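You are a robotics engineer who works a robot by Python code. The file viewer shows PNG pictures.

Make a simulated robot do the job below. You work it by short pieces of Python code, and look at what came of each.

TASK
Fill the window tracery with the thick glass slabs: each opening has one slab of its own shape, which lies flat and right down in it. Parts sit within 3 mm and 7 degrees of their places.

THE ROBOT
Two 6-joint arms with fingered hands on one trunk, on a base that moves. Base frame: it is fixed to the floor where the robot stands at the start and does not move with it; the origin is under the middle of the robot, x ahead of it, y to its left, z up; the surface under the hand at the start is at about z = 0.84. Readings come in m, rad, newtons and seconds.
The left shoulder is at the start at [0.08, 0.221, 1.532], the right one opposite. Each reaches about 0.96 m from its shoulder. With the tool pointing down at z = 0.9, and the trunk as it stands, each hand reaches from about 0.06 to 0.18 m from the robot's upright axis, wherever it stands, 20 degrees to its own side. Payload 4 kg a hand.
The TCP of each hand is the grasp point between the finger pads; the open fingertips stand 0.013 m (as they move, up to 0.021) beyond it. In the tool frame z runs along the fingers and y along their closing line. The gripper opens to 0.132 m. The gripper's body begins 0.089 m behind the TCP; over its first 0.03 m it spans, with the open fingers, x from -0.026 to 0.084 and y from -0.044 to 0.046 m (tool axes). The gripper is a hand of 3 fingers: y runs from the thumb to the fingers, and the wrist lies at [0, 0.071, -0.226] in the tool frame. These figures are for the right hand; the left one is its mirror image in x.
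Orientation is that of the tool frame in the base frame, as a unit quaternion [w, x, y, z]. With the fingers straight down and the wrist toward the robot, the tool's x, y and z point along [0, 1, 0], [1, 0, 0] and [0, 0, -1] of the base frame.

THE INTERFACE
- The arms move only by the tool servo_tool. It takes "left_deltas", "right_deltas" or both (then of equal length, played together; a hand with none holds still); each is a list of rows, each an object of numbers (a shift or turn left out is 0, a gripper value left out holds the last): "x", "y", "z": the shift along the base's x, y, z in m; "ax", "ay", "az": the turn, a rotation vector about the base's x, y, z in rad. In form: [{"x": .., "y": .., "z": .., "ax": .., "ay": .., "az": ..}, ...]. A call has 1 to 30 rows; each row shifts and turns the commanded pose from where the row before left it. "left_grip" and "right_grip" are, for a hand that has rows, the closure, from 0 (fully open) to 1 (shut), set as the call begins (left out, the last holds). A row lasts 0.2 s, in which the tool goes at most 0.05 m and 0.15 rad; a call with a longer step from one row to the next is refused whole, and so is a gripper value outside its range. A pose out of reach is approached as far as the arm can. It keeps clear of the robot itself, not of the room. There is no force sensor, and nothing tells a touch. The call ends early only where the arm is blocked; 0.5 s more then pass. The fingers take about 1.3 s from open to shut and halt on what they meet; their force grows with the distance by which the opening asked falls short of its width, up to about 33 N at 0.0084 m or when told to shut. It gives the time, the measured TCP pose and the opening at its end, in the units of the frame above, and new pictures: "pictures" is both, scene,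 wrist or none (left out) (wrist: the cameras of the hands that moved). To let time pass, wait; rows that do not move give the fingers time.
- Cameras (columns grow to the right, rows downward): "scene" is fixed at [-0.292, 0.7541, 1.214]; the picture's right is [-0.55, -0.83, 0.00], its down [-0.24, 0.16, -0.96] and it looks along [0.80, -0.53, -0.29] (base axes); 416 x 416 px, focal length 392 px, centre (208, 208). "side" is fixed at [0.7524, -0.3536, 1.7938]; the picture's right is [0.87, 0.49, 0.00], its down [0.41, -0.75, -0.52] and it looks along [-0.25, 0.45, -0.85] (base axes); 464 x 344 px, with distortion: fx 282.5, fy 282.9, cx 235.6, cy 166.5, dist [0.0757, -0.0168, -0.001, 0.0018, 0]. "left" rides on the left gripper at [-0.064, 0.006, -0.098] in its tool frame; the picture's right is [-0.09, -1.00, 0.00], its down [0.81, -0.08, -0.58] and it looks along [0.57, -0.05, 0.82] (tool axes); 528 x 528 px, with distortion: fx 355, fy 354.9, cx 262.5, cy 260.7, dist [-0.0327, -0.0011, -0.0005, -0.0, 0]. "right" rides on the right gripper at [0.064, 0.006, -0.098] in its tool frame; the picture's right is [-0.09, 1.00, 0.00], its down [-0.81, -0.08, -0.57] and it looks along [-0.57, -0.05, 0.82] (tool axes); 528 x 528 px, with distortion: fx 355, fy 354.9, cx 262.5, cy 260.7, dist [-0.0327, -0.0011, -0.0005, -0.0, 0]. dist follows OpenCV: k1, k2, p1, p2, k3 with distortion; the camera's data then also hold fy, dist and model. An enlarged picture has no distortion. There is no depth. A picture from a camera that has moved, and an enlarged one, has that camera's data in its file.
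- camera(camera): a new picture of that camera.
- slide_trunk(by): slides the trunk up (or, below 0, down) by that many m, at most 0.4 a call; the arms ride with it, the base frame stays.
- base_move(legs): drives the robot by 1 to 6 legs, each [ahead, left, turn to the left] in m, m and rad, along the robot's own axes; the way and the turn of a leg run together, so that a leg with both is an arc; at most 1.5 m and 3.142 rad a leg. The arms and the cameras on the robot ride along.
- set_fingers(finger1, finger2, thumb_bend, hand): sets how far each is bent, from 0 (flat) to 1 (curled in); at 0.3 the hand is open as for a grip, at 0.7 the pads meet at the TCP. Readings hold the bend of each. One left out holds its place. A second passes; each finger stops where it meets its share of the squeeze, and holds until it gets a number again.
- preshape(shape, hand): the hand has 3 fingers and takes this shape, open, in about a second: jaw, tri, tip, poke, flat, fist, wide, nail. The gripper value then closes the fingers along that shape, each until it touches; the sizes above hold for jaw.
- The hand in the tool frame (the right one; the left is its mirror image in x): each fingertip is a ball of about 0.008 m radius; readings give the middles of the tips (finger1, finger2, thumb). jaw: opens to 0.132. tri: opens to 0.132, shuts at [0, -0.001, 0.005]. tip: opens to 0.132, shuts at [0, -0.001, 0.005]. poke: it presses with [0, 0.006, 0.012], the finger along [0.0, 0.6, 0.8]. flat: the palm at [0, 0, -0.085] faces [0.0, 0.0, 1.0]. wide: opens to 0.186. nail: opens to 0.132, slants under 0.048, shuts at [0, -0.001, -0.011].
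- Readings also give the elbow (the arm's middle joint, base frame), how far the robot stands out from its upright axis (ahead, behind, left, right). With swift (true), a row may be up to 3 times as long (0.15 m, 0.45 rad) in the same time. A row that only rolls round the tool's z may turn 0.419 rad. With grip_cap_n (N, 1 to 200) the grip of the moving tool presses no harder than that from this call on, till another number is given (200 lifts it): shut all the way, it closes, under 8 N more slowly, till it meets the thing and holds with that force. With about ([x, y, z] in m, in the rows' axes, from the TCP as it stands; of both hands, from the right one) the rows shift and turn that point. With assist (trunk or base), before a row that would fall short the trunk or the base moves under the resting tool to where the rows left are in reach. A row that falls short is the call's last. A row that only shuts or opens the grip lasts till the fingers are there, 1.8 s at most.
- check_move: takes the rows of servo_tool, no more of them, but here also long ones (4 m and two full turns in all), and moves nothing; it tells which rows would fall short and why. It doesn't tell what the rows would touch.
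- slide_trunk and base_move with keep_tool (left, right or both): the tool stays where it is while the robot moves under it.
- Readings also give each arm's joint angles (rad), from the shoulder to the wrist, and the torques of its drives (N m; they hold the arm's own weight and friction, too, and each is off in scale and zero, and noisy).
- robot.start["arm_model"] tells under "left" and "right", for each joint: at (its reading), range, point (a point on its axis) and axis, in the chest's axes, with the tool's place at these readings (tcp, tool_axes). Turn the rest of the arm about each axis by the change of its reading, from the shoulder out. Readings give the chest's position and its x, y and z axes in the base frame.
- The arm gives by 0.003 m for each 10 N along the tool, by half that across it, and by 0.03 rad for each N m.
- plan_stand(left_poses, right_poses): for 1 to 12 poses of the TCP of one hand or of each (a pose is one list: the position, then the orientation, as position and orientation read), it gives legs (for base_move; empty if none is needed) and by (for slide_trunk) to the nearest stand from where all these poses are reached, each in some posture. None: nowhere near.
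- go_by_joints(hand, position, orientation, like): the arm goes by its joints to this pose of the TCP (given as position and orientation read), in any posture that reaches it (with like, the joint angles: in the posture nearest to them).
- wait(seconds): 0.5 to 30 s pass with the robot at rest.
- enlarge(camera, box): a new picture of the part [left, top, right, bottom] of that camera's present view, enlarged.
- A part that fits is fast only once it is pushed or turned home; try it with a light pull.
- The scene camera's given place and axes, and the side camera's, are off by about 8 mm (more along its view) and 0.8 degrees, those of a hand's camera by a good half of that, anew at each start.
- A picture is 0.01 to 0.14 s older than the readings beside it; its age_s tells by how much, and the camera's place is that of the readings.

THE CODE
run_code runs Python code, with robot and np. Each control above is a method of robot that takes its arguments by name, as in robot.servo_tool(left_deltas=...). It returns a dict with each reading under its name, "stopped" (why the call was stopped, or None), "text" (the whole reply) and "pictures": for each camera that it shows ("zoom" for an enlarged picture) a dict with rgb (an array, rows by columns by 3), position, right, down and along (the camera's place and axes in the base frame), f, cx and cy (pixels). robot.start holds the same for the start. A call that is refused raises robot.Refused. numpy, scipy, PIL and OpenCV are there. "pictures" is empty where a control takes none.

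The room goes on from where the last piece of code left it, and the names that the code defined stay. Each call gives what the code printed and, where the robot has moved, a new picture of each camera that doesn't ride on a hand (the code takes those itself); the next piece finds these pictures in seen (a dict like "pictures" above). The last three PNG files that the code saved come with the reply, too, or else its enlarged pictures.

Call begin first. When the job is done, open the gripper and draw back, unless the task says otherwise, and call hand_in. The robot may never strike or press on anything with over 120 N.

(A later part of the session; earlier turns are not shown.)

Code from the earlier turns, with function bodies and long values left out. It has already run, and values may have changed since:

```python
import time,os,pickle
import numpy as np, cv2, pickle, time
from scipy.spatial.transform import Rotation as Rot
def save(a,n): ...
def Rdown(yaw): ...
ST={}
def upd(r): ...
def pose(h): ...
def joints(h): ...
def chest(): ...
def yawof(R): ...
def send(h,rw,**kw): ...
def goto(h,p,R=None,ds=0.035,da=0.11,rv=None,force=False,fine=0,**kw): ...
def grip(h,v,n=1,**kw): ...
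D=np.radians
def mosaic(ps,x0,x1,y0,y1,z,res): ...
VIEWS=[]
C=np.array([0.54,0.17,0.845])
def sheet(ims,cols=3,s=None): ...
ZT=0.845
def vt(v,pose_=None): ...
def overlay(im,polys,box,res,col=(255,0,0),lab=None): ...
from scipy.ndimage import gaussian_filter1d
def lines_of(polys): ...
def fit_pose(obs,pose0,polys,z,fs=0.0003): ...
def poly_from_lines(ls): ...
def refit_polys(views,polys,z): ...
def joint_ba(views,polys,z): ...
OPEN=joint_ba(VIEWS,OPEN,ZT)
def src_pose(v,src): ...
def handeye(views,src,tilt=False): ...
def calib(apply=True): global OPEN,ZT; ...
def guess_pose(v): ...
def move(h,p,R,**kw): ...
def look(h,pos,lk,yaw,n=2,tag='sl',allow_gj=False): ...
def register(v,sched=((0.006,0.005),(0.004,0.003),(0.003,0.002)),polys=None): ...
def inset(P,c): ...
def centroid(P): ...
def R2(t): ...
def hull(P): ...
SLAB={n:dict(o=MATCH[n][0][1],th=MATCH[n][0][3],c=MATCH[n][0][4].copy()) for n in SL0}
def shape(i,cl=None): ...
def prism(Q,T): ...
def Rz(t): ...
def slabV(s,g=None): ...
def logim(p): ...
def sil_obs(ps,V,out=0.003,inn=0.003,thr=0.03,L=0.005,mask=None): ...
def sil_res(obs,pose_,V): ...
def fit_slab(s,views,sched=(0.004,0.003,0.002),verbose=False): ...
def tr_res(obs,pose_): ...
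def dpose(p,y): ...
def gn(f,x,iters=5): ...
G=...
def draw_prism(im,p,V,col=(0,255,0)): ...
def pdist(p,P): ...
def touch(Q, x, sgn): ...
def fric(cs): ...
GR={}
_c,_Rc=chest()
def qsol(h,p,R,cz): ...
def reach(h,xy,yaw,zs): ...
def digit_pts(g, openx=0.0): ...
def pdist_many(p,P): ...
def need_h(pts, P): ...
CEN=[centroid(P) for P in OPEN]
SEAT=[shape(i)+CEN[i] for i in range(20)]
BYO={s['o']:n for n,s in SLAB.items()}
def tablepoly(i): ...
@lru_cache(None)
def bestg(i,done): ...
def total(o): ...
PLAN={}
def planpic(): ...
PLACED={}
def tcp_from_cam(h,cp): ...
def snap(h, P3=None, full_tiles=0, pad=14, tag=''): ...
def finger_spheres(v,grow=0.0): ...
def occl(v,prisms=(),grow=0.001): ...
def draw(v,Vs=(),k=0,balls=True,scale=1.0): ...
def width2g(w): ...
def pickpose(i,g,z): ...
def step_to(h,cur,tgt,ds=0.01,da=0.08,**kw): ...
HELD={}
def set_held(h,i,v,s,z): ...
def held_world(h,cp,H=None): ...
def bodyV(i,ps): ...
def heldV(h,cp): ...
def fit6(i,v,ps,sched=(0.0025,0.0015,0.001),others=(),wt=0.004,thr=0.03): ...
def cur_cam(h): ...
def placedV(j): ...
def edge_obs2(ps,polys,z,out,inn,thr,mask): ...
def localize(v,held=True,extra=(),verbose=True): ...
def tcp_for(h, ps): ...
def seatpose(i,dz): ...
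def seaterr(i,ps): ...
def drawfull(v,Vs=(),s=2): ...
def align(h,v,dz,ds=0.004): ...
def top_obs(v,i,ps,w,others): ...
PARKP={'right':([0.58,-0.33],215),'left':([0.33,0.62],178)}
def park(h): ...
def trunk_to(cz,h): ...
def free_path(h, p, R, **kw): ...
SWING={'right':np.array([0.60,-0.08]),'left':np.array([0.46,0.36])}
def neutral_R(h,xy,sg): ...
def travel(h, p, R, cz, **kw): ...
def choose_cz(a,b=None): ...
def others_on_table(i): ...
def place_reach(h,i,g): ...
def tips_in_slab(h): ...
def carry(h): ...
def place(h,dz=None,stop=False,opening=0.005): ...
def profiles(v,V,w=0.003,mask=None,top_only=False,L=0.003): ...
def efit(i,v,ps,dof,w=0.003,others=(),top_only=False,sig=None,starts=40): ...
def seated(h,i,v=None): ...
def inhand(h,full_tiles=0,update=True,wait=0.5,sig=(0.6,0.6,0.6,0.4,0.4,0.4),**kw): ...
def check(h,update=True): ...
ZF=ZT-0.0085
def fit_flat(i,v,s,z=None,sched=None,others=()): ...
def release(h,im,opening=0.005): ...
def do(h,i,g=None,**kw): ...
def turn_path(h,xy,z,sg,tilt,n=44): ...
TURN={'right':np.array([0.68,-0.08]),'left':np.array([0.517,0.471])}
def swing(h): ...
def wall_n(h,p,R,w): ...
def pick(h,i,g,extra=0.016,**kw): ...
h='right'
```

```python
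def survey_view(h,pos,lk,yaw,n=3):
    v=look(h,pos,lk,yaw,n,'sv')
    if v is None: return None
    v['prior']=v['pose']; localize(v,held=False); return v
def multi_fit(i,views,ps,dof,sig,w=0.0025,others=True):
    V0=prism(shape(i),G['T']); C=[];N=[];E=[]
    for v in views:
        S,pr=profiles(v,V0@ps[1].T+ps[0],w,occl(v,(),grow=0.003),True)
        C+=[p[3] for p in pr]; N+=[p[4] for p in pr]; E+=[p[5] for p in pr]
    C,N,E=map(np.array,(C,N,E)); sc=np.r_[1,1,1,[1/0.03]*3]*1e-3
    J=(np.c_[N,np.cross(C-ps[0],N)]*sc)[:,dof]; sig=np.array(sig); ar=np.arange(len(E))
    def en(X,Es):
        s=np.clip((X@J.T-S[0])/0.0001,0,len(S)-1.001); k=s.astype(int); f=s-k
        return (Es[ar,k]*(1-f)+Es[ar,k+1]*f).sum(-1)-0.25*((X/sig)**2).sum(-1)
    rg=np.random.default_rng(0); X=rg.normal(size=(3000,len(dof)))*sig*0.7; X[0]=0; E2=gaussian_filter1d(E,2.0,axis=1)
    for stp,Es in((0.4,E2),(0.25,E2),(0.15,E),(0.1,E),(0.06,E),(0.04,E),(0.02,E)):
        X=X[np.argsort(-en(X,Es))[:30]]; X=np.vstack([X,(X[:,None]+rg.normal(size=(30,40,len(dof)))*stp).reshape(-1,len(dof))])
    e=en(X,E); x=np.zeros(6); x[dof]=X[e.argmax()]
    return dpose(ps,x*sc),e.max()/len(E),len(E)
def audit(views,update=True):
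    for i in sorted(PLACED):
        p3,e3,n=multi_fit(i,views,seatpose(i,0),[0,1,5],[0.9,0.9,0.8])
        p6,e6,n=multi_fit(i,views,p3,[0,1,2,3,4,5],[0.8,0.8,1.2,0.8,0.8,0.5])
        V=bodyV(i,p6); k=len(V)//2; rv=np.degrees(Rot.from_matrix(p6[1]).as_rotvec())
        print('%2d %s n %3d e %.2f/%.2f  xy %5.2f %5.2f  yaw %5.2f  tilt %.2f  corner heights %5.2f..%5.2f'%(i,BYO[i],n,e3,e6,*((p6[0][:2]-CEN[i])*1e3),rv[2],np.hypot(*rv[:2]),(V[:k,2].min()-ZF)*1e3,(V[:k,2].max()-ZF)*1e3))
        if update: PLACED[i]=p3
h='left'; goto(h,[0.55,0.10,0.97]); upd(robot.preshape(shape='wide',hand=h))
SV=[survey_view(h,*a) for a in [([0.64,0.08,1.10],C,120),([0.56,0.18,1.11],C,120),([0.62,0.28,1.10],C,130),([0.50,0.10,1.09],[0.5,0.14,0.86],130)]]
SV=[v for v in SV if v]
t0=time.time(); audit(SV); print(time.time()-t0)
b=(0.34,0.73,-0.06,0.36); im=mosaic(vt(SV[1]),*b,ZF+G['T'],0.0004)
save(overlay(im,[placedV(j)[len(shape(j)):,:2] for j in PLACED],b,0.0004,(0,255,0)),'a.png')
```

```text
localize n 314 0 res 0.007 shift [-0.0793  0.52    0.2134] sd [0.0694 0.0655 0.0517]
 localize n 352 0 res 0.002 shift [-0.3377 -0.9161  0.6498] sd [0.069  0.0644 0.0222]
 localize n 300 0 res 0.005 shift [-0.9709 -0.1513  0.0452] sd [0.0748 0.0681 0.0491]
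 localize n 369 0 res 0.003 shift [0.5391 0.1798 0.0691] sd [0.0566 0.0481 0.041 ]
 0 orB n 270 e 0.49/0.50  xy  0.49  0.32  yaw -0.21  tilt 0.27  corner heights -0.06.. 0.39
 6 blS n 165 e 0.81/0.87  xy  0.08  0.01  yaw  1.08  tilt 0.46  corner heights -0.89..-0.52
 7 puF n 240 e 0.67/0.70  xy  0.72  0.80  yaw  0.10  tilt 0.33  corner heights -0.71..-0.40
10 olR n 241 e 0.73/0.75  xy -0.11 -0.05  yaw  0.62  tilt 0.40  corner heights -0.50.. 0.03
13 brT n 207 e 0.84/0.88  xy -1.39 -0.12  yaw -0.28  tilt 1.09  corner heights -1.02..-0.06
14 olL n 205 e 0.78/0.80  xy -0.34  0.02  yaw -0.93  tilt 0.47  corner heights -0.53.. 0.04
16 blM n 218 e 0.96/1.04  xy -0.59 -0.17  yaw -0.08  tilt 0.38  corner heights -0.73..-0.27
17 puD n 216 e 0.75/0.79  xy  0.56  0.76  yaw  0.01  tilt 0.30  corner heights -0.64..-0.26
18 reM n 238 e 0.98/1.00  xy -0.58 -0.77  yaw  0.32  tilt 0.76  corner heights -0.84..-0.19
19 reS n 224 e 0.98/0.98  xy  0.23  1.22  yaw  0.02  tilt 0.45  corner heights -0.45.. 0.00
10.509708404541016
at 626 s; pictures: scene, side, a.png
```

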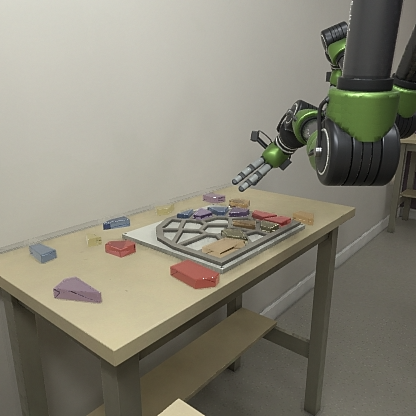

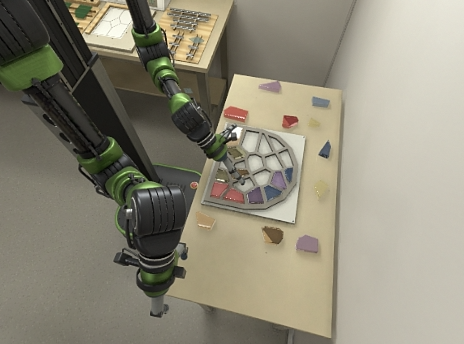

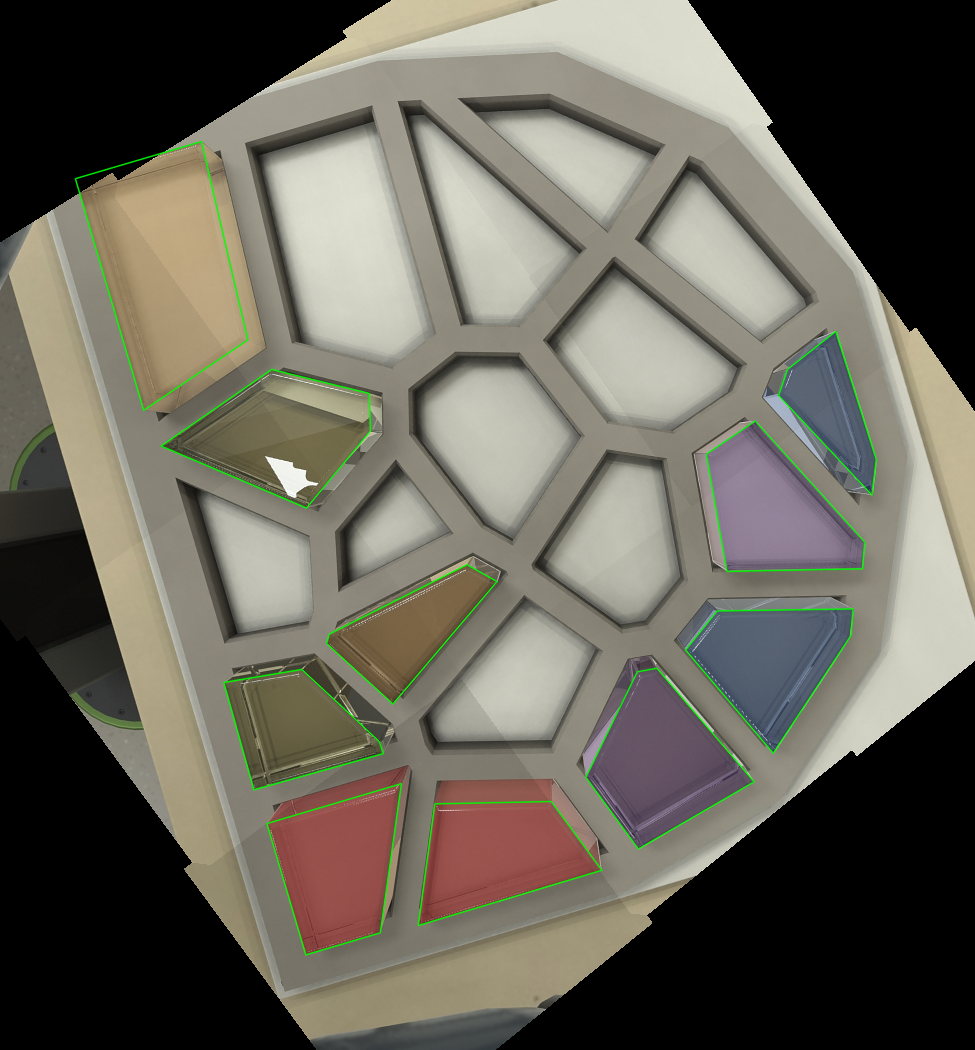

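```python
ZF=ZT-0.0089
audit(SV) if False else None
for j in list(PLACED): PLACED[j]=multi_fit(j,SV,seatpose(j,0),[0,1,5],[0.9,0.9,0.8])[0]
def top_marks(v,j,w,prisms):
    V=placedV(j); S,pr=profiles(v,V,w,occl(v,prisms,grow=0.001),True,L=0.006); pos,Rc=v['pose']; o=[]
    for a,b,u_,c,nn,e in pr:
        m=int((e*np.exp(-0.5*(S/(w*1.2))**2)).argmax())
        if m<2 or m>len(S)-3 or e[m]<0.4 or e[m]<1.3*np.median(e): continue
        d=Rc.T@(c+S[m]*nn-pos); o.append((a,b,d[0]/d[2],d[1]/d[2],S[m],np.linalg.norm(d)))
    return np.array(o).reshape(-1,6),V
def localize(v,held=True,extra=(),verbose=True):
    h=v['h']
    for o_,i_,w in((0.003,0.002,0.002),(0.0015,0.001,0.0012),(0.001,0.0007,0.0008)):
        ps=v['pose']; pr=v['prior']; front=([heldV(h,ps)] if held else [])+list(extra)
        m=occl(v,[placedV(j) for j in PLACED]+front)
        o=edge_obs2(vt(v),OPEN,ZT,o_,i_,0.016,m); fr=tr_res(o,ps) if len(o) else (lambda p:np.zeros(0)); so=[]
        for j in PLACED:
            if np.linalg.norm(placedV(j).mean(0)-ps[0])>0.22 or len(o)>150: continue
            oo,V=top_marks(v,j,w,front)
            if len(oo): so.append((oo,V))
        def f(x):
            q=dpose(ps,x); r=np.concatenate([fr(q)/0.0001]+[sil_res(oo,q,V)/0.0002 for oo,V in so])
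            return np.r_[r,(q[0]-pr[0])/0.0005,Rot.from_matrix(q[1]@pr[1].T).as_rotvec()/0.0008],np.r_[np.ones(len(r),bool),np.zeros(6,bool)]
        x,sd=gn(f,np.zeros(6),8); v['pose']=dpose(ps,x); r,rob=f(x)
    v['lobs']=o
    if verbose: print(' localize n',len(o),sum(len(a) for a,b in so),'res',round(float(np.median(np.abs(r[rob])))*0.1,3) if rob.any() else None,'shift',np.round((tcp_from_cam(h,v['pose'])[0]-tcp_from_cam(h,pr)[0])*1e3,2))
    return v
def place(h,dz=None,stop=False,opening=0.005):
    i=HELD[h]['i']; g=HELD[h]['g']; carry(h)
    p,R=tcp_for(h,seatpose(i,0.024)); goto(h,p,R,ds=0.01)
    v=inhand(h,full_tiles=1,sig=(1,1,1,0.6,0.6,0.6)); localize(v); v['err']=seaterr(i,held_world(h,v['pose'])); assert v['err']<0.0035
    hb=tips_in_slab(h)[:,2].min(); need=max([max(b) for j,b in g['blk'].items() if j in PLACED]+[-1])
    if dz is None: dz=max(0.0008,ZT+0.0096-hb-ZF,G['T']+need-hb)
    print(' tips over slab bottom',round(hb*1e3,1),'need',round(need*1e3,1),'release height',round(dz*1e3,1))
    hv=max(0.011,dz+0.002)
    for k in range(5):
        align(h,v,hv); v=check(h)
        if v['err']<0.0008: break
    save(drawfull(v,[heldV(h,v['pose'])]),'b.png')
    assert v['err']<0.0011
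    align(h,v,dz,0.0025); v=check(h); hz=held_world(h,v['pose'])[0][2]-ZF
    if hz>dz+0.0012 and v['err']<0.001 and not stop:
        align(h,v,dz,0.0025); v=check(h); hz=held_world(h,v['pose'])[0][2]-ZF
    im=draw(v,[heldV(h,v['pose'])],balls=False); save(im,'a.png')
    if stop: return v
    assert hz<dz+0.0015 and v['err']<0.0014,'not down'
    return release(h,im,opening)
upd(robot.preshape(shape='jaw',hand='left'))
goto('left',[0.52,0.25,0.96],Rdown(D(140)))
print(PLAN[8]['rr']['left'])
v=do('left',8,cap=14,depth=0.0048)
```

```text
({1.32: (-1, np.float64(0.07277371228240881)), 1.38: (-1, np.float64(0.09914462100605714)), 1.44: (-1, np.float64(0.12864055477758107)), 1.5: (-1, np.float64(0.16403990599166818)), 1.56: (-1, np.float64(0.2115376090556209))}, {1.38: (-1, np.float64(0.1761884818941286)), 1.44: (-1, np.float64(0.29747746638755057)), 1.5: (-1, np.float64(0.43134503094843923)), 1.56: (-1, np.float64(0.5863964377409148))})
slab 8 reD neighbours in the way []
 wall extent 0.753
 hover: slab off [ 0.1997 -0.0826] -0.01 z 0.8408 n 83 res 1.169 open 0.0858
 at grasp: err [-0.4256  0.7408  0.3961] z 0.8405 n 84
 closed: w 0.0578 exp 0.0637 shift [-0.7063  1.4013] turn -0.12 tips below top [5.0103 4.7103 4.0103]
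 in hand: change mm [ 0.4  -0.21  0.46] deg [ 0.82  1.64 -0.32] n 71 energy 1.07 -> 1.12 w 0.0578
 in hand: change mm [ 0.62 -0.26  0.51] deg [ 1.17  1.43 -0.45] n 71 energy 1.02 -> 1.18 w 0.0581
 localize n 50 53 res 0.056 shift [-0.4  -0.76  0.75]
 slab vs seat: xy [-0.128   0.6746] height 23.99 rot deg [ 0.7575 -2.0362  0.4417] worst corner 0.92
 tips over slab bottom 15.8 need -1000.0 release height 2.7
 in hand: change mm [0.1 0.  0.1] deg [ 0.39  0.2  -0.17] n 71 energy 1.19 -> 1.19 w 0.0581
 localize n 41 59 res 0.061 shift [-0.75  0.23 -0.25]
 slab vs seat: xy [-0.2768 -0.0441] height 10.78 rot deg [ 0.2569  0.0393 -0.0063] worst corner 0.4
 in hand: change mm [-0.44  0.08 -0.31] deg [-0.11 -0.57  0.1 ] n 71 energy 1.15 -> 1.19 w 0.0581
 localize n 37 58 res 0.062 shift [-0.03 -0.99 -0.13]
 slab vs seat: xy [ 0.51  -0.357] height 3.13 rot deg [-0.3916  0.0846 -0.0442] worst corner 0.76
 localize n 78 75 res 0.051 shift [-0.37  0.76 -0.47]
 seated: energy flat 1.225 free 1.244 n 63
 slab vs seat: xy [ 0.3317 -0.6574] height 0.0 rot deg [ 0.      0.     -0.0448] worst corner 0.88
 slab vs seat: xy [ 0.537  -0.8576] height -0.46 rot deg [-0.1202 -0.1261 -0.0437] worst corner 1.16
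at 669 s; pictures: scene, side, a.png
```

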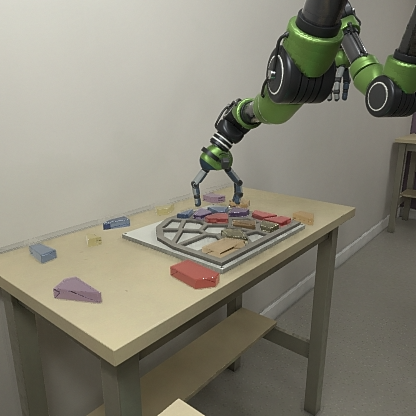

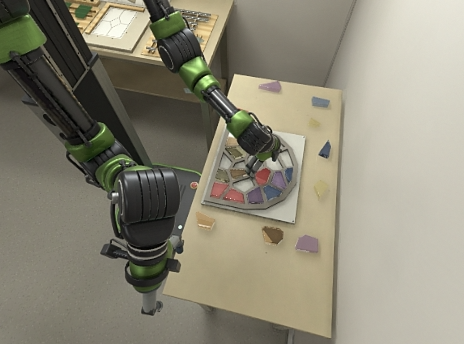

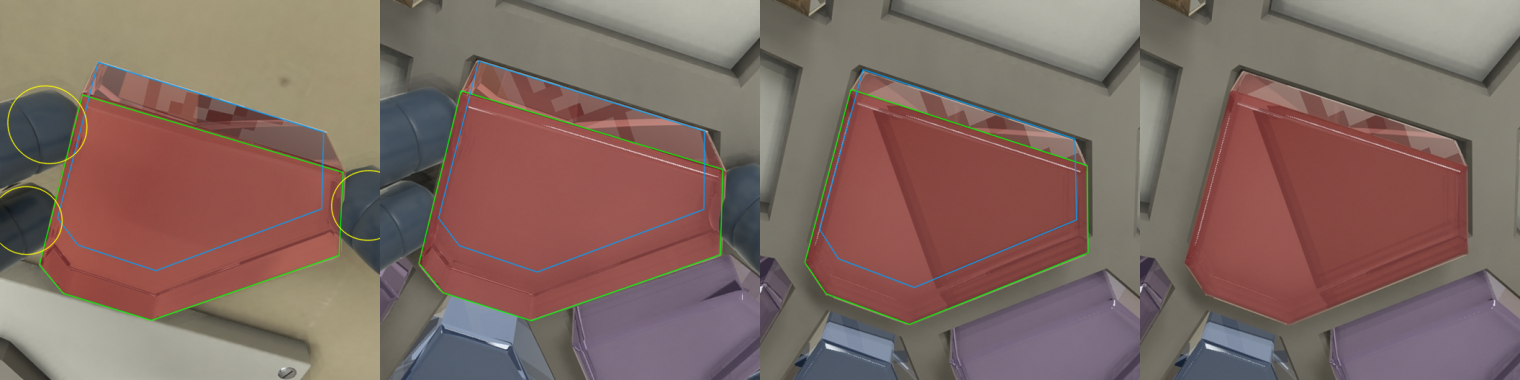

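```python
STAGE=np.array([0.51,0.48])
def plan_regrasp(h,i,gf,spot=STAGE,maxcost=4.0):
    s=SLAB[BYO[i]]; byph={}
    for g in GR[i]:
        if g['cost']<maxcost: byph.setdefault(g['ph'],g)
    pr=place_reach(h,i,gf); sgp={v[0] for v in pr.values()}; RS={}
    for y in range(0,360,6): RS[y]=reach(h,spot,D(y),(0.86,0.92))
    near=lambda y:RS[int(round(y/6))*6%360]
    out=[]
    for ph,g in byph.items():
        p,R=pickpose(i,g,0.86); a=reach(h,p[:2],yawof(R),(0.86,0.92))
        if not a: continue
        wn=wall_n(h,p,R,g['w']+abs(g['dy'])+0.014)
        if wn>0.888: continue
        for th in range(0,360,6):
            b=near(ph+th); c=near(gf['ph']+th)
            if not b or not c: continue
            mb=max(v[1] for v in b.values()); mc=max(v[1] for v in c.values()); ma=max(v[1] for v in a.values())
            sw1=not({v[0] for v in a.values()}&{v[0] for v in b.values()}); sw2=not({v[0] for v in c.values()}&sgp)
            out.append((g['cost']+1.0*sw1+1.0*sw2-2*min(ma,0.3)-2*min(mb,0.3)-2*min(mc,0.3),ph,th,sw1,sw2,round(g['fa']),round(g['w']*1e3),round(float(ma),2),round(float(mb),2),round(float(mc),2),round(wn,3),g))
    out.sort(key=lambda a:a[0]); seen_=set()
    for o in out:
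        if o[1] not in seen_ and len(seen_)<6: seen_.add(o[1]); print(o[:-1])
    return out
RG={}
for i in (11,1): print(i); RG[i]=plan_regrasp('left',i,PLAN[i])
```

```text
11
1
(np.float64(-1.5520700986320262), 195, 348, False, False, 2, 54, 0.19, 0.51, 0.38, np.float64(0.537))
(np.float64(-1.3829794665386634), 192, 348, False, False, 4, 54, 0.16, 0.51, 0.38, np.float64(0.538))
(np.float64(-1.351573378156513), 198, 348, False, False, 6, 54, 0.22, 0.37, 0.38, np.float64(0.536))
(np.float64(-0.9428899955808275), 189, 348, False, False, 8, 54, 0.14, 0.51, 0.38, np.float64(0.539))
(np.float64(-0.728943153803774), 201, 348, False, False, 10, 54, 0.25, 0.22, 0.38, np.float64(0.534))
(np.float64(-0.2654082073291051), 186, 0, False, False, 12, 54, 0.11, 0.37, 0.49, np.float64(0.54))
at 669 s; pictures: none, as the robot has not moved
```

```python
def put_down(h,spot,th):
    i=HELD[h]['i']; g=HELD[h]['g']; tgt=lambda dz:(np.r_[spot,G['zt']+dz],Rz(th))
    p,R=tcp_for(h,tgt(0.06)); b=reach(h,p[:2],yawof(R),(0.86,0.92)); sg=np.sign(joints(h)[5]); b={k:v for k,v in b.items() if v[0]==sg} or b
    travel(h,p,R,choose_cz(b),ds=0.025,da=0.09)
    goto(h,*tcp_for(h,tgt(0.008)),ds=0.012); v=inhand(h,sig=(1,1,1,0.6,0.6,0.6))
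    step_to(h,tcp_from_cam(h,v['pose']),tcp_for(h,tgt(0.0)),0.003); upd(robot.wait(seconds=0.5))
    ps=held_world(h,cur_cam(h)); print(' put down at height',round((ps[0][2]-G['zt'])*1e3,2)); assert ps[0][2]-G['zt']<0.0025
    grip(h,width2g(g['w']+abs(g['dy'])+0.014)); send(h,[dict(z=0.006)]*2+[dict(z=0.012)]*2); del HELD[h]; upd(robot.wait(seconds=0.5))
    s=SLAB[BYO[i]]; s.update(c=ps[0][:2].copy(),th=Rot.from_matrix(ps[1]).as_rotvec()[2])
    v=snap(h,slabV(s),pad=30); s2,z2,r=fit_flat(i,v,s); print(' lies',s2['c'],np.degrees(s2['th']),z2,r[0]*1e3); s.update(s2)
    save(draw(v,[slabV(s2,dict(G,zt=z2))]),'b.png'); send(h,[dict(z=0.015)]*2)
h='left'; i=1; o=RG[1][0]; g=o[-1]
print(reach(h,pickpose(i,g,0.86)[0][:2],D(g['ph'])+SLAB['reB']['th'],(0.86,0.92)))
pick(h,i,g,cap=20,depth=0.007)
put_down(h,STAGE,D(o[2]))
```

```text
{1.56: (1, np.float64(0.1938876097187674))}
 wall extent 0.537
 hover: slab off [-0.4983 -0.1353] 0.14 z 0.8413 n 105 res 1.264 open 0.0696
 at grasp: err [-0.3282  0.8539 -0.5986] z 0.8407 n 102
 closed: w 0.0486 exp 0.0537 shift [-0.175  -0.0333] turn 0.0 tips below top [8.2667 8.9667 6.3667]
 in hand: change mm [ 0.11 -0.13  0.14] deg [ 0.63  0.38 -0.06] n 88 energy 1.13 -> 1.16 w 0.0484
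 in hand: change mm [ 0.28 -0.23  0.51] deg [1.04 0.3  0.04] n 87 energy 1.04 -> 1.16 w 0.0488
 put down at height 0.58
 lies [0.5096 0.4806] -12.125892971829312 0.8405155947140788 1.189342418738774
at 708 s; pictures: scene, side, a.png, b.png
```

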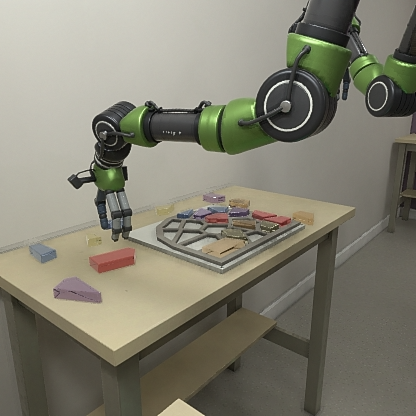

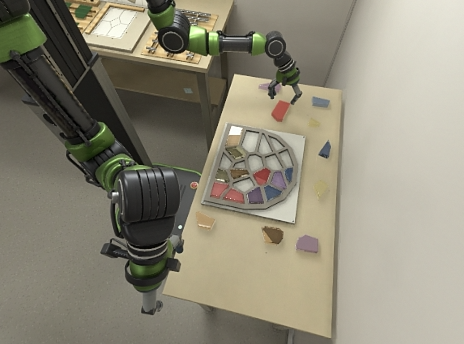

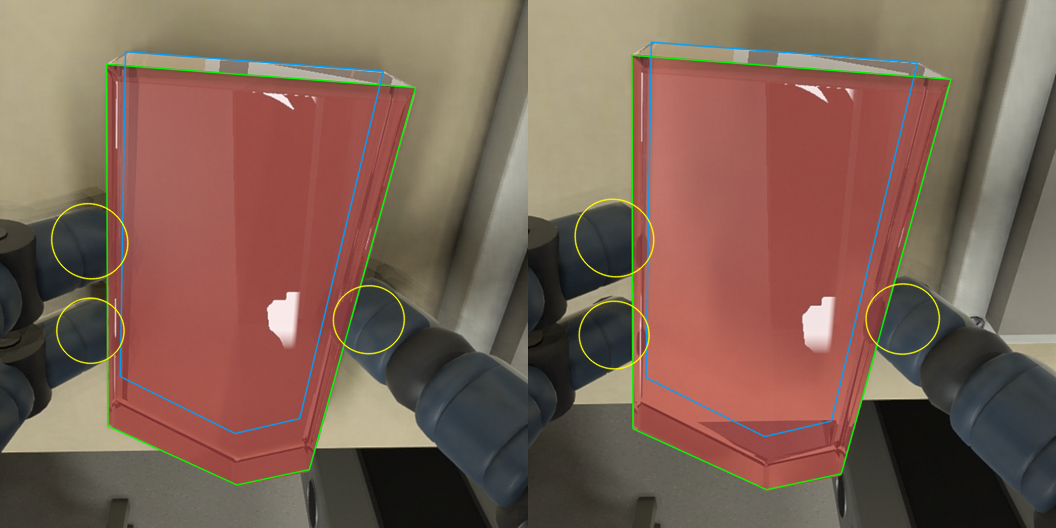

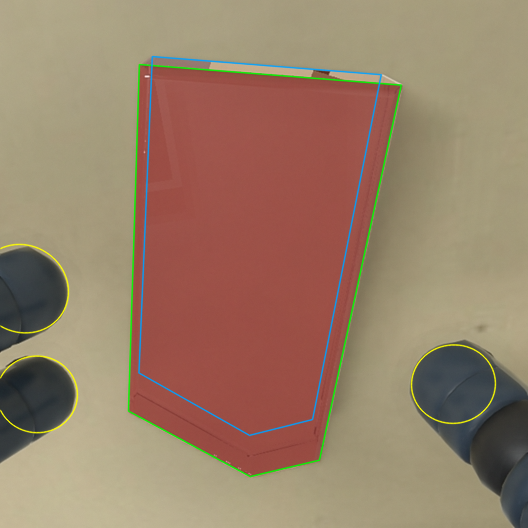

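```python
g=PLAN[1]; print({k:g[k] for k in('ph','s','w','fa','mg','dy','blk')})
v=pick(h,1,g,place_reach=place_reach(h,1,g),cap=20,depth=0.006)
upd(robot.wait(seconds=2)); v=inhand(h); print(tips_in_slab(h)*1e3)
```

```text
{'ph': 117, 's': np.float64(0.004), 'w': np.float64(0.1027863700708223), 'fa': np.float64(11.596350010220178), 'mg': np.float64(0.0062771990914702105), 'dy': np.float64(0.004466721269141653), 'blk': {9: (np.float64(-1.0), np.float64(0.00725308984101757))}}
 wall extent 0.725
 hover: slab off [ 1.1063 -0.7626] 0.02 z 0.841 n 127 res 1.076 open 0.1229
 at grasp: err [ 0.7173 -0.1457 -0.1713] z 0.8404 n 126
 closed: w 0.0966 exp 0.1028 shift [ 1.0117 -0.1492] turn -0.03 tips below top [7.1129 7.3129 6.7129]
 in hand: change mm [ 0.23 -0.01  0.64] deg [ 0.02  0.2  -0.01] n 109 energy 0.86 -> 1.01 w 0.0967
 in hand: change mm [ 0.45 -0.06  0.4 ] deg [ 0.28 -0.36 -0.17] n 109 energy 0.95 -> 1.03 w 0.0967
[[ -8.0952  54.566   14.1944]
 [-31.0354  47.2254  14.0229]
 [ 32.1858 -50.0705  14.2121]]
at 725 s; pictures: scene, side, a.png
```

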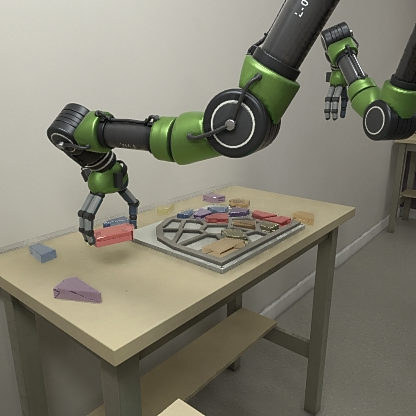

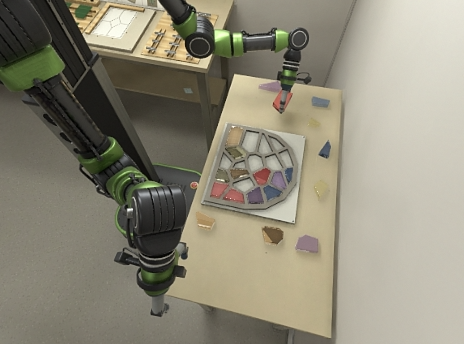

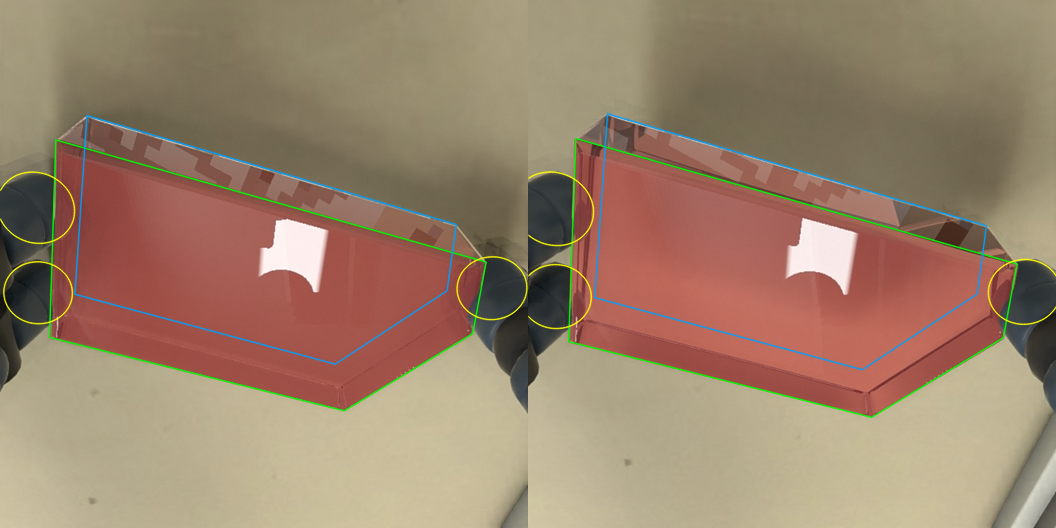

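```python
v=place(h); os.remove('b.png')
```

```text
in hand: change mm [-0.03  0.11 -0.09] deg [ 0.04 -0.94  0.13] n 111 energy 0.94 -> 0.98 w 0.0967
 localize n 53 20 res 0.036 shift [-0.46 -0.29 -0.67]
 slab vs seat: xy [ 0.2538 -0.0491] height 25.65 rot deg [-0.1056  0.1646 -0.0427] worst corner 0.43
 tips over slab bottom 14.0 need -1000.0 release height 4.5
 in hand: change mm [-0.49 -0.   -0.49] deg [-0.13  0.04  0.06] n 111 energy 0.91 -> 0.99 w 0.0967
 localize n 51 34 res 0.071 shift [ 0.05 -0.31  0.14]
 slab vs seat: xy [-0.2357  0.0509] height 10.33 rot deg [-0.0981  0.2004 -0.1292] worst corner 0.45
 in hand: change mm [ 0.26 -0.2   0.32] deg [-0.37  0.1   0.14] n 109 energy 1.02 -> 1.03 w 0.0967
 localize n 52 29 res 0.057 shift [-0.66 -0.22 -0.24]
 slab vs seat: xy [-0.7916  0.5922] height 4.68 rot deg [-0.0312  0.3056 -0.1565] worst corner 1.16
 localize n 61 49 res 0.016 shift [-0.17 -0.7   0.38]
 seated: energy flat 1.155 free 1.164 n 92
 slab vs seat: xy [-0.7881  0.1876] height 0.0 rot deg [ 0.      0.     -0.2337] worst corner 1.07
 slab vs seat: xy [-0.7881  0.1876] height 0.0 rot deg [ 0.      0.     -0.2337] worst corner 1.07
at 735 s; pictures: scene, side, a.png
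```

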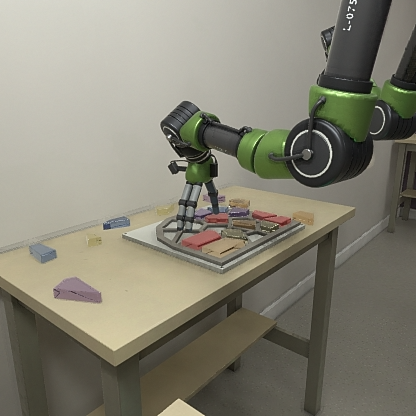

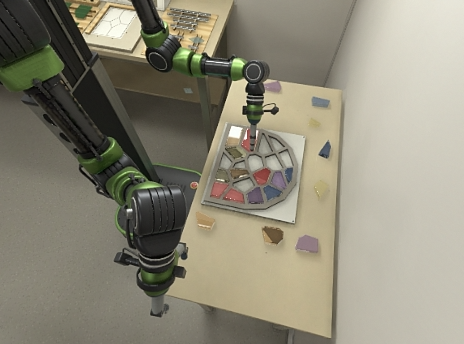

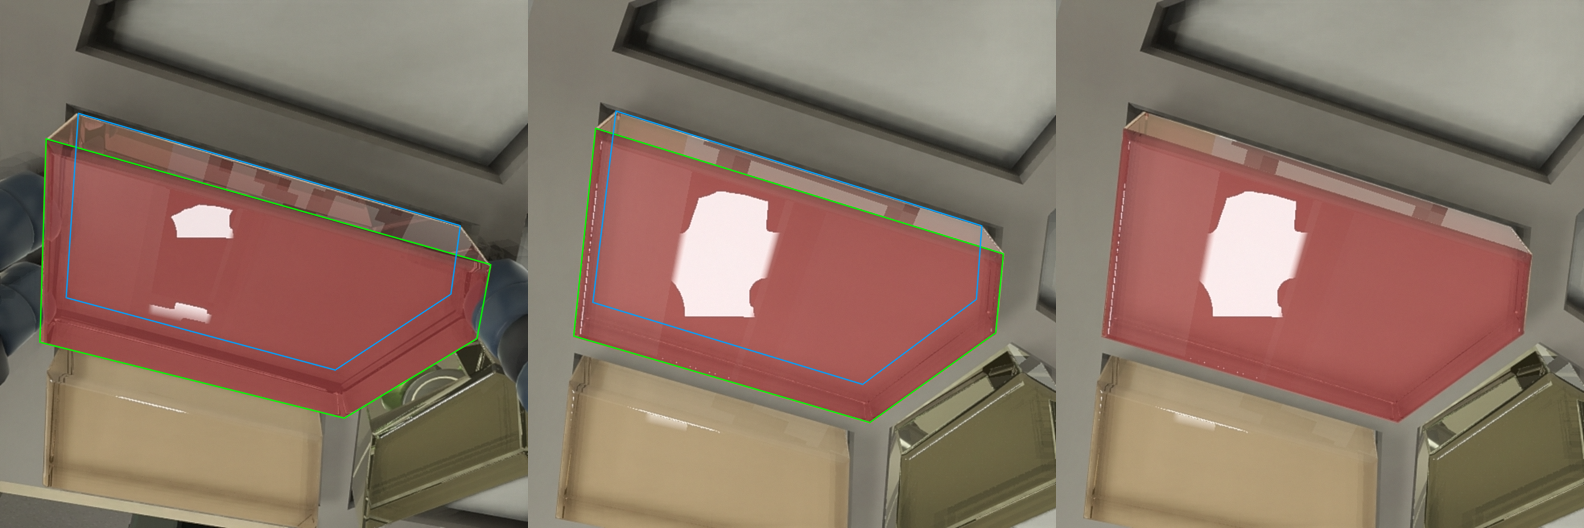

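```python
park('left')
r=upd(robot.base_move(legs=[[0.06,0,0]])); print(r['stopped'],ST['robot x, y, heading'],ST['chest position'])
c_old=_c.copy(); _c,_Rc=chest(); sh=(_c-c_old)[:2]; print(sh)
for k in('left','right'):
    TURN[k]=TURN[k]+sh; SWING[k]=SWING[k]+sh; PARKP[k]=(np.array(PARKP[k][0])+sh*0.5,0)
for i in (11,9,12,15,4,3,5,2):
    g=PLAN[i]; p,R=pickpose(i,g,0.86); f=lambda r:{k:(a[0],round(float(a[1]),2)) for k,a in r.items()}
    for hh in('left','right'): 
        a=reach(hh,p[:2],yawof(R),(0.86,0.92)); b=place_reach(hh,i,g)
        if b: print(i,hh,round(wall_n(hh,p,R,g['w']+abs(g['dy'])+0.016),3),f(a),f(b))
RG[11]=plan_regrasp('left',11,PLAN[11])
```

```text
None [0.1035, 0.0489, 0.29] [0.1019, 0.0514, 1.502]
[0.0553 0.0174]
11 left 0.889 {} {1.32: (-1, 0.22), 1.38: (-1, 0.33), 1.44: (-1, 0.46), 1.5: (-1, 0.62), 1.56: (-1, 0.72)}
11 right 0.9 {} {1.32: (-1, 0.19), 1.38: (-1, 0.3), 1.44: (-1, 0.43), 1.5: (-1, 0.59), 1.56: (-1, 0.77)}
9 left 0.773 {1.32: (1, 0.65), 1.38: (1, 0.64)} {1.32: (-1, 0.22), 1.38: (-1, 0.37), 1.44: (-1, 0.52), 1.5: (-1, 0.66), 1.56: (-1, 0.81)}
9 right 0.708 {1.38: (-1, 0.1), 1.44: (-1, 0.22), 1.5: (-1, 0.35), 1.56: (-1, 0.49)} {1.38: (-1, 0.07), 1.44: (-1, 0.1), 1.5: (-1, 0.13), 1.56: (-1, 0.17)}
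12 left 0.807 {1.32: (-1, 0.22), 1.38: (-1, 0.34), 1.44: (-1, 0.46), 1.5: (-1, 0.61)} {1.32: (1, 0.32), 1.38: (1, 0.41), 1.44: (1, 0.49), 1.5: (1, 0.56), 1.56: (1, 0.65)}
12 right 0.87 {} {1.5: (-1, 0.09), 1.56: (-1, 0.23)}
15 left 0.538 {1.32: (1, 0.42), 1.38: (1, 0.49), 1.44: (1, 0.56), 1.5: (1, 0.64), 1.56: (1, 0.74)} {1.56: (1, 0.07)}
15 right 0.474 {1.5: (-1, 0.17), 1.56: (-1, 0.31)} {1.38: (-1, 0.15), 1.44: (-1, 0.29), 1.5: (-1, 0.42), 1.56: (-1, 0.56)}
4 left 0.82 {1.32: (-1, 0.28), 1.38: (-1, 0.4), 1.44: (-1, 0.53)} {1.32: (-1, 0.32), 1.38: (-1, 0.46), 1.44: (-1, 0.6), 1.5: (-1, 0.74), 1.56: (-1, 0.89)}
3 left 0.893 {1.44: (1, 0.08)} {1.32: (-1, 0.23), 1.38: (-1, 0.37), 1.44: (-1, 0.51), 1.5: (-1, 0.65), 1.56: (-1, 0.8)}
5 right 0.875 {1.32: (1, 0.08), 1.38: (1, 0.1), 1.44: (1, 0.13), 1.5: (1, 0.17)} {1.44: (1, 0.1), 1.5: (1, 0.23), 1.56: (1, 0.39)}
2 left 0.605 {1.38: (-1, 0.14), 1.44: (-1, 0.27), 1.5: (-1, 0.4), 1.56: (-1, 0.53)} {1.32: (-1, 0.31), 1.38: (-1, 0.46), 1.44: (-1, 0.53), 1.5: (-1, 0.61), 1.56: (-1, 0.7)}
2 right 0.666 {} {1.32: (-1, 0.21), 1.38: (-1, 0.25), 1.44: (-1, 0.3), 1.5: (-1, 0.35), 1.56: (-1, 0.42)}
(np.float64(1.5135497237965376), 84, 138, False, False, 18, 49, 0.51, 0.27, 0.13, np.float64(0.885))
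(np.float64(2.342888847859167), 81, 132, False, False, 20, 48, 0.52, 0.12, 0.13, np.float64(0.885))
(np.float64(2.3873301992870144), 30, 84, True, False, 15, 38, 0.1, 0.35, 0.59, np.float64(0.887))
at 741 s; pictures: scene, side
```

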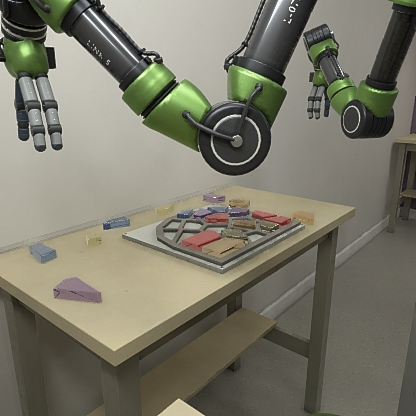

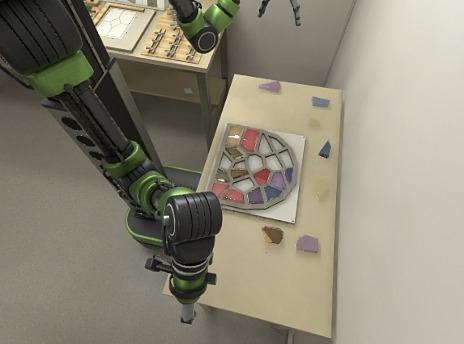

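```python
h='left'; i=11; o=RG[11][0]; g=o[-1]; print({k:g[k] for k in('ph','s','w','fa','mg','dy')})
v=pick(h,i,g,cap=12,depth=0.007,extra=0.014)
```

```text
{'ph': 84, 's': np.float64(0.002), 'w': np.float64(0.048949665358829234), 'fa': np.float64(17.71029411294494), 'mg': np.float64(0.006301820511602443), 'dy': np.float64(0.007550287266550222)}
 wall extent 0.885
 hover: slab off [ 0.9903 -0.022 ] 0.28 z 0.8407 n 89 res 0.642 open 0.0702
 at grasp: err [-0.3683  0.192  -0.0125] z 0.8404 n 87
 closed: w 0.0444 exp 0.0489 shift [-1.1615  0.2098] turn -0.16 tips below top [8.0837 7.7837 7.0837]
 in hand: change mm [ 0.89 -0.17  0.79] deg [ 1.18  1.32 -0.38] n 64 energy 0.71 -> 0.72 w 0.0444
at 774 s; pictures: scene, side, a.png
```

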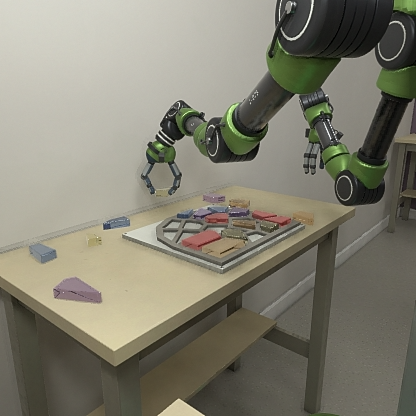

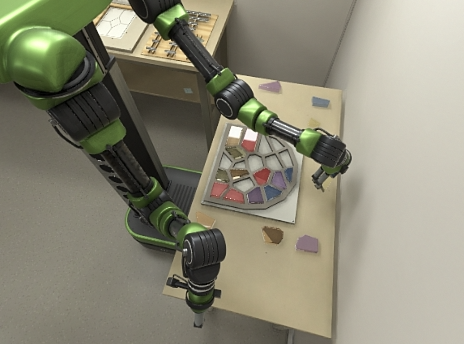

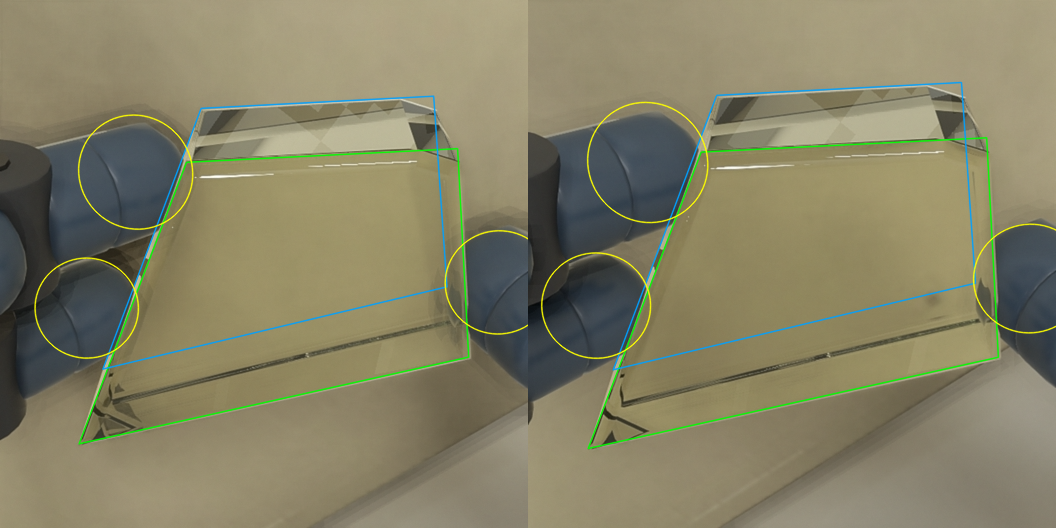

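```python
goto(h,[0.74,0.26,0.925],ds=0.025)
put_down(h,STAGE,D(o[2]))
ims=[]
for k in (11,12,15,9,2,3,4,5):
    c=CEN[k]; b=(c[0]-.06,c[0]+.06,c[1]-.06,c[1]+.06)
    ims.append(overlay(mosaic(vt(VIEWS[0]),*b,ZT,0.0003),[inset(OPEN[k],-0.0006)],b,0.0003,lab=[k]))
save(sheet(ims,4),'a.png'); print(OPEN[11])
```

```text
in hand: change mm [ 0.48 -0.19  0.22] deg [0.11 0.58 0.14] n 64 energy 0.49 -> 0.7 w 0.0441
 put down at height 0.05
 lies [0.51   0.4804] 138.11086446375674 0.8396501726963366 0.6663487013837773
[[0.4235 0.0987]
 [0.4614 0.1055]
 [0.4593 0.1439]
 [0.4029 0.1684]]
at 789 s; pictures: scene, side, b.png, a.png
```

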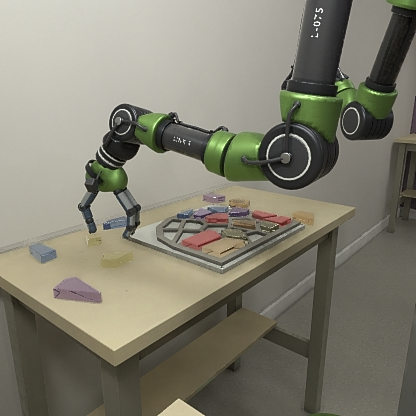

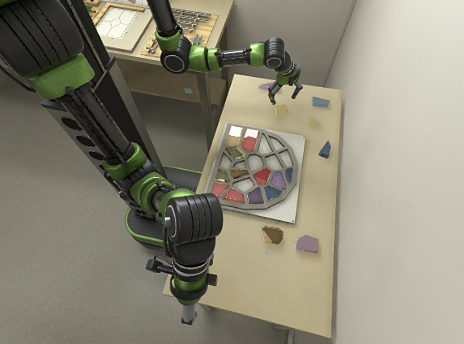

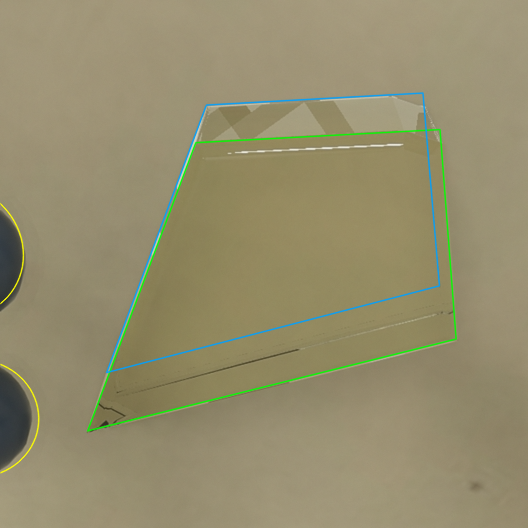

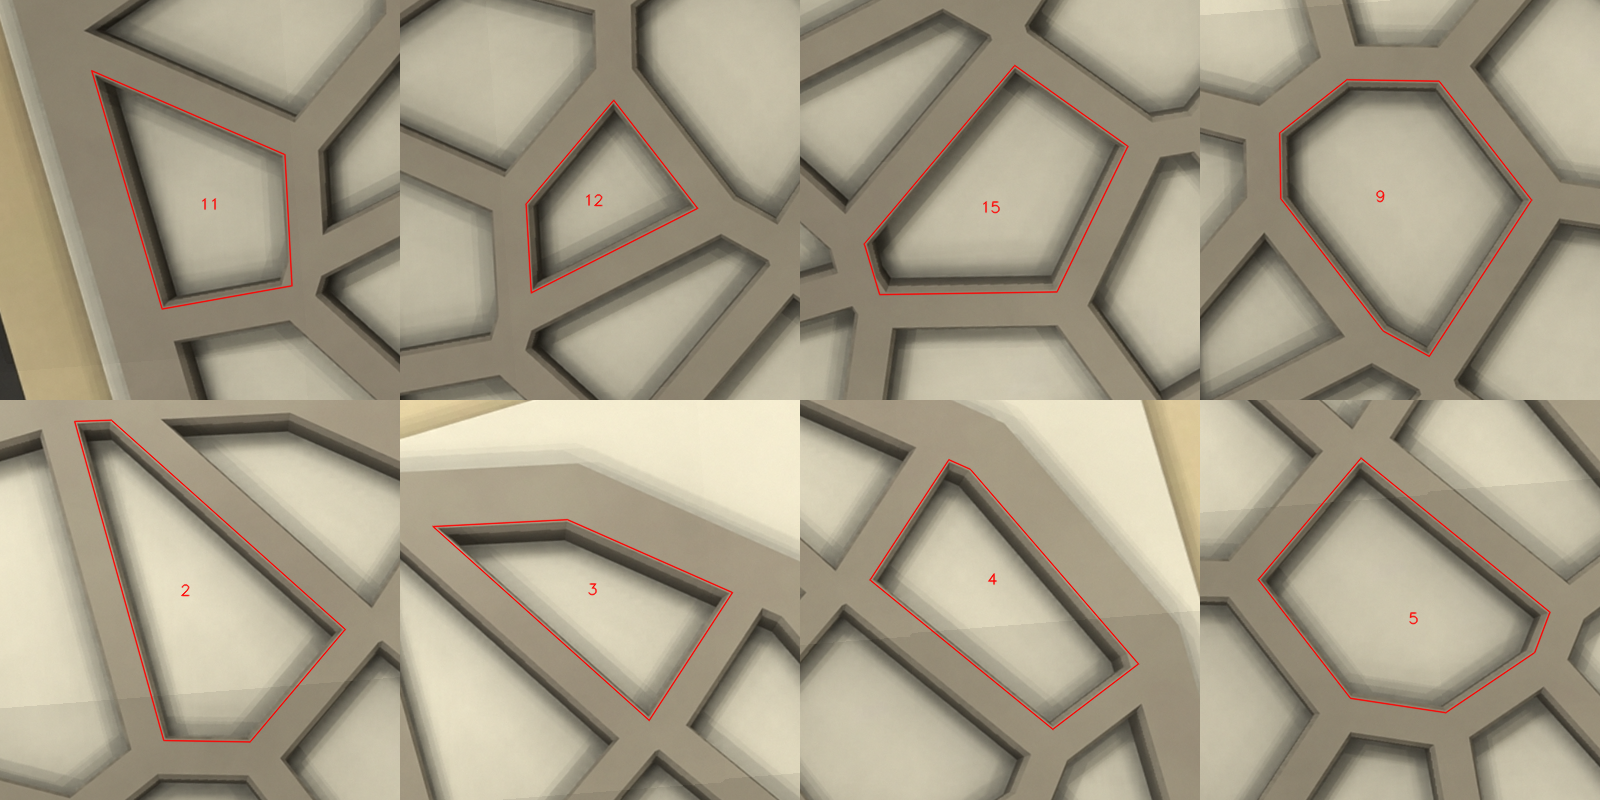

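```python
L13=lines_of([OPEN[13]]); k=int(np.argmin(np.linalg.norm(np.roll(OPEN[13],-1,0)-OPEN[13],axis=1))); n_,d_=L13[0,k]
L11=lines_of([OPEN[11]]); ls=[L11[0,j] for j in range(4)]; ls.insert(1,(-n_,-(d_-0.0107)))
OPEN[11]=poly_from_lines(ls); print(OPEN[11]); CEN[11]=centroid(OPEN[11]); SEAT[11]=shape(11)+CEN[11]; _LS=lines_of(OPEN)
v=do('left',11,cap=12,depth=0.0048)
```

```text
[[0.4235 0.0987]
 [0.4589 0.105 ]
 [0.461  0.1128]
 [0.4593 0.1439]
 [0.4029 0.1684]]
slab 11 yeM neighbours in the way []
 wall extent 0.686
 hover: slab off [-0.5015 -0.2641] -0.12 z 0.8399 n 76 res 0.735 open 0.06
 at grasp: err [-0.4289 -0.5522 -0.3309] z 0.8402 n 76
 closed: w 0.0382 exp 0.0412 shift [ 0.1707 -0.5409] turn -0.44 tips below top [6.5556 6.1556 4.6556]
 in hand: change mm [ 0.05 -0.14  0.19] deg [ 0.64  0.24 -0.08] n 61 energy 0.66 -> 0.68 w 0.0377
 in hand: change mm [-0.39 -0.32 -0.23] deg [ 0.07  0.4  -0.16] n 61 energy 0.59 -> 0.69 w 0.0371
 localize n 54 44 res 0.022 shift [-0.95  0.2   1.12]
 slab vs seat: xy [1.0545 0.9093] height 24.09 rot deg [-0.6117 -0.3068 -0.3578] worst corner 1.66
 tips over slab bottom 14.2 need -1000.0 release height 4.3
 in hand: change mm [0. 0. 0.] deg [0. 0. 0.] n 61 energy 0.65 -> 0.65 w 0.0371
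 localize n 49 51 res 0.052 shift [-0.53 -0.35 -0.13]
 slab vs seat: xy [ 0.1277 -1.3784] height 11.08 rot deg [-0.2393  0.1278  0.1648] worst corner 1.46
 in hand: change mm [0. 0. 0.] deg [0. 0. 0.] n 61 energy 0.73 -> 0.73 w 0.0371
 localize n 50 51 res 0.051 shift [-0.23  0.58 -0.6 ]
 slab vs seat: xy [0.3038 0.3404] height 11.16 rot deg [ 0.1906 -0.1119  0.1537] worst corner 0.54
 in hand: change mm [0.12 0.06 0.15] deg [-0.05  0.22 -0.01] n 61 energy 0.77 -> 0.78 w 0.0371
 localize n 36 50 res 0.061 shift [-0.87 -0.14 -0.19]
 slab vs seat: xy [-0.1622  0.5181] height 4.43 rot deg [ 0.2082 -0.0036 -0.3142] worst corner 0.67
 localize n 84 54 res 0.013 shift [-0.9   0.11 -0.44]
 seated: energy flat 0.637 free 0.675 n 57
 slab vs seat: xy [-0.3595  0.879 ] height 0.0 rot deg [0.     0.     0.0113] worst corner 0.95
 slab vs seat: xy [-0.3403  1.0423] height 1.18 rot deg [-0.2758  0.2357  0.0547] worst corner 1.12
at 820 s; pictures: scene, side, a.png
```

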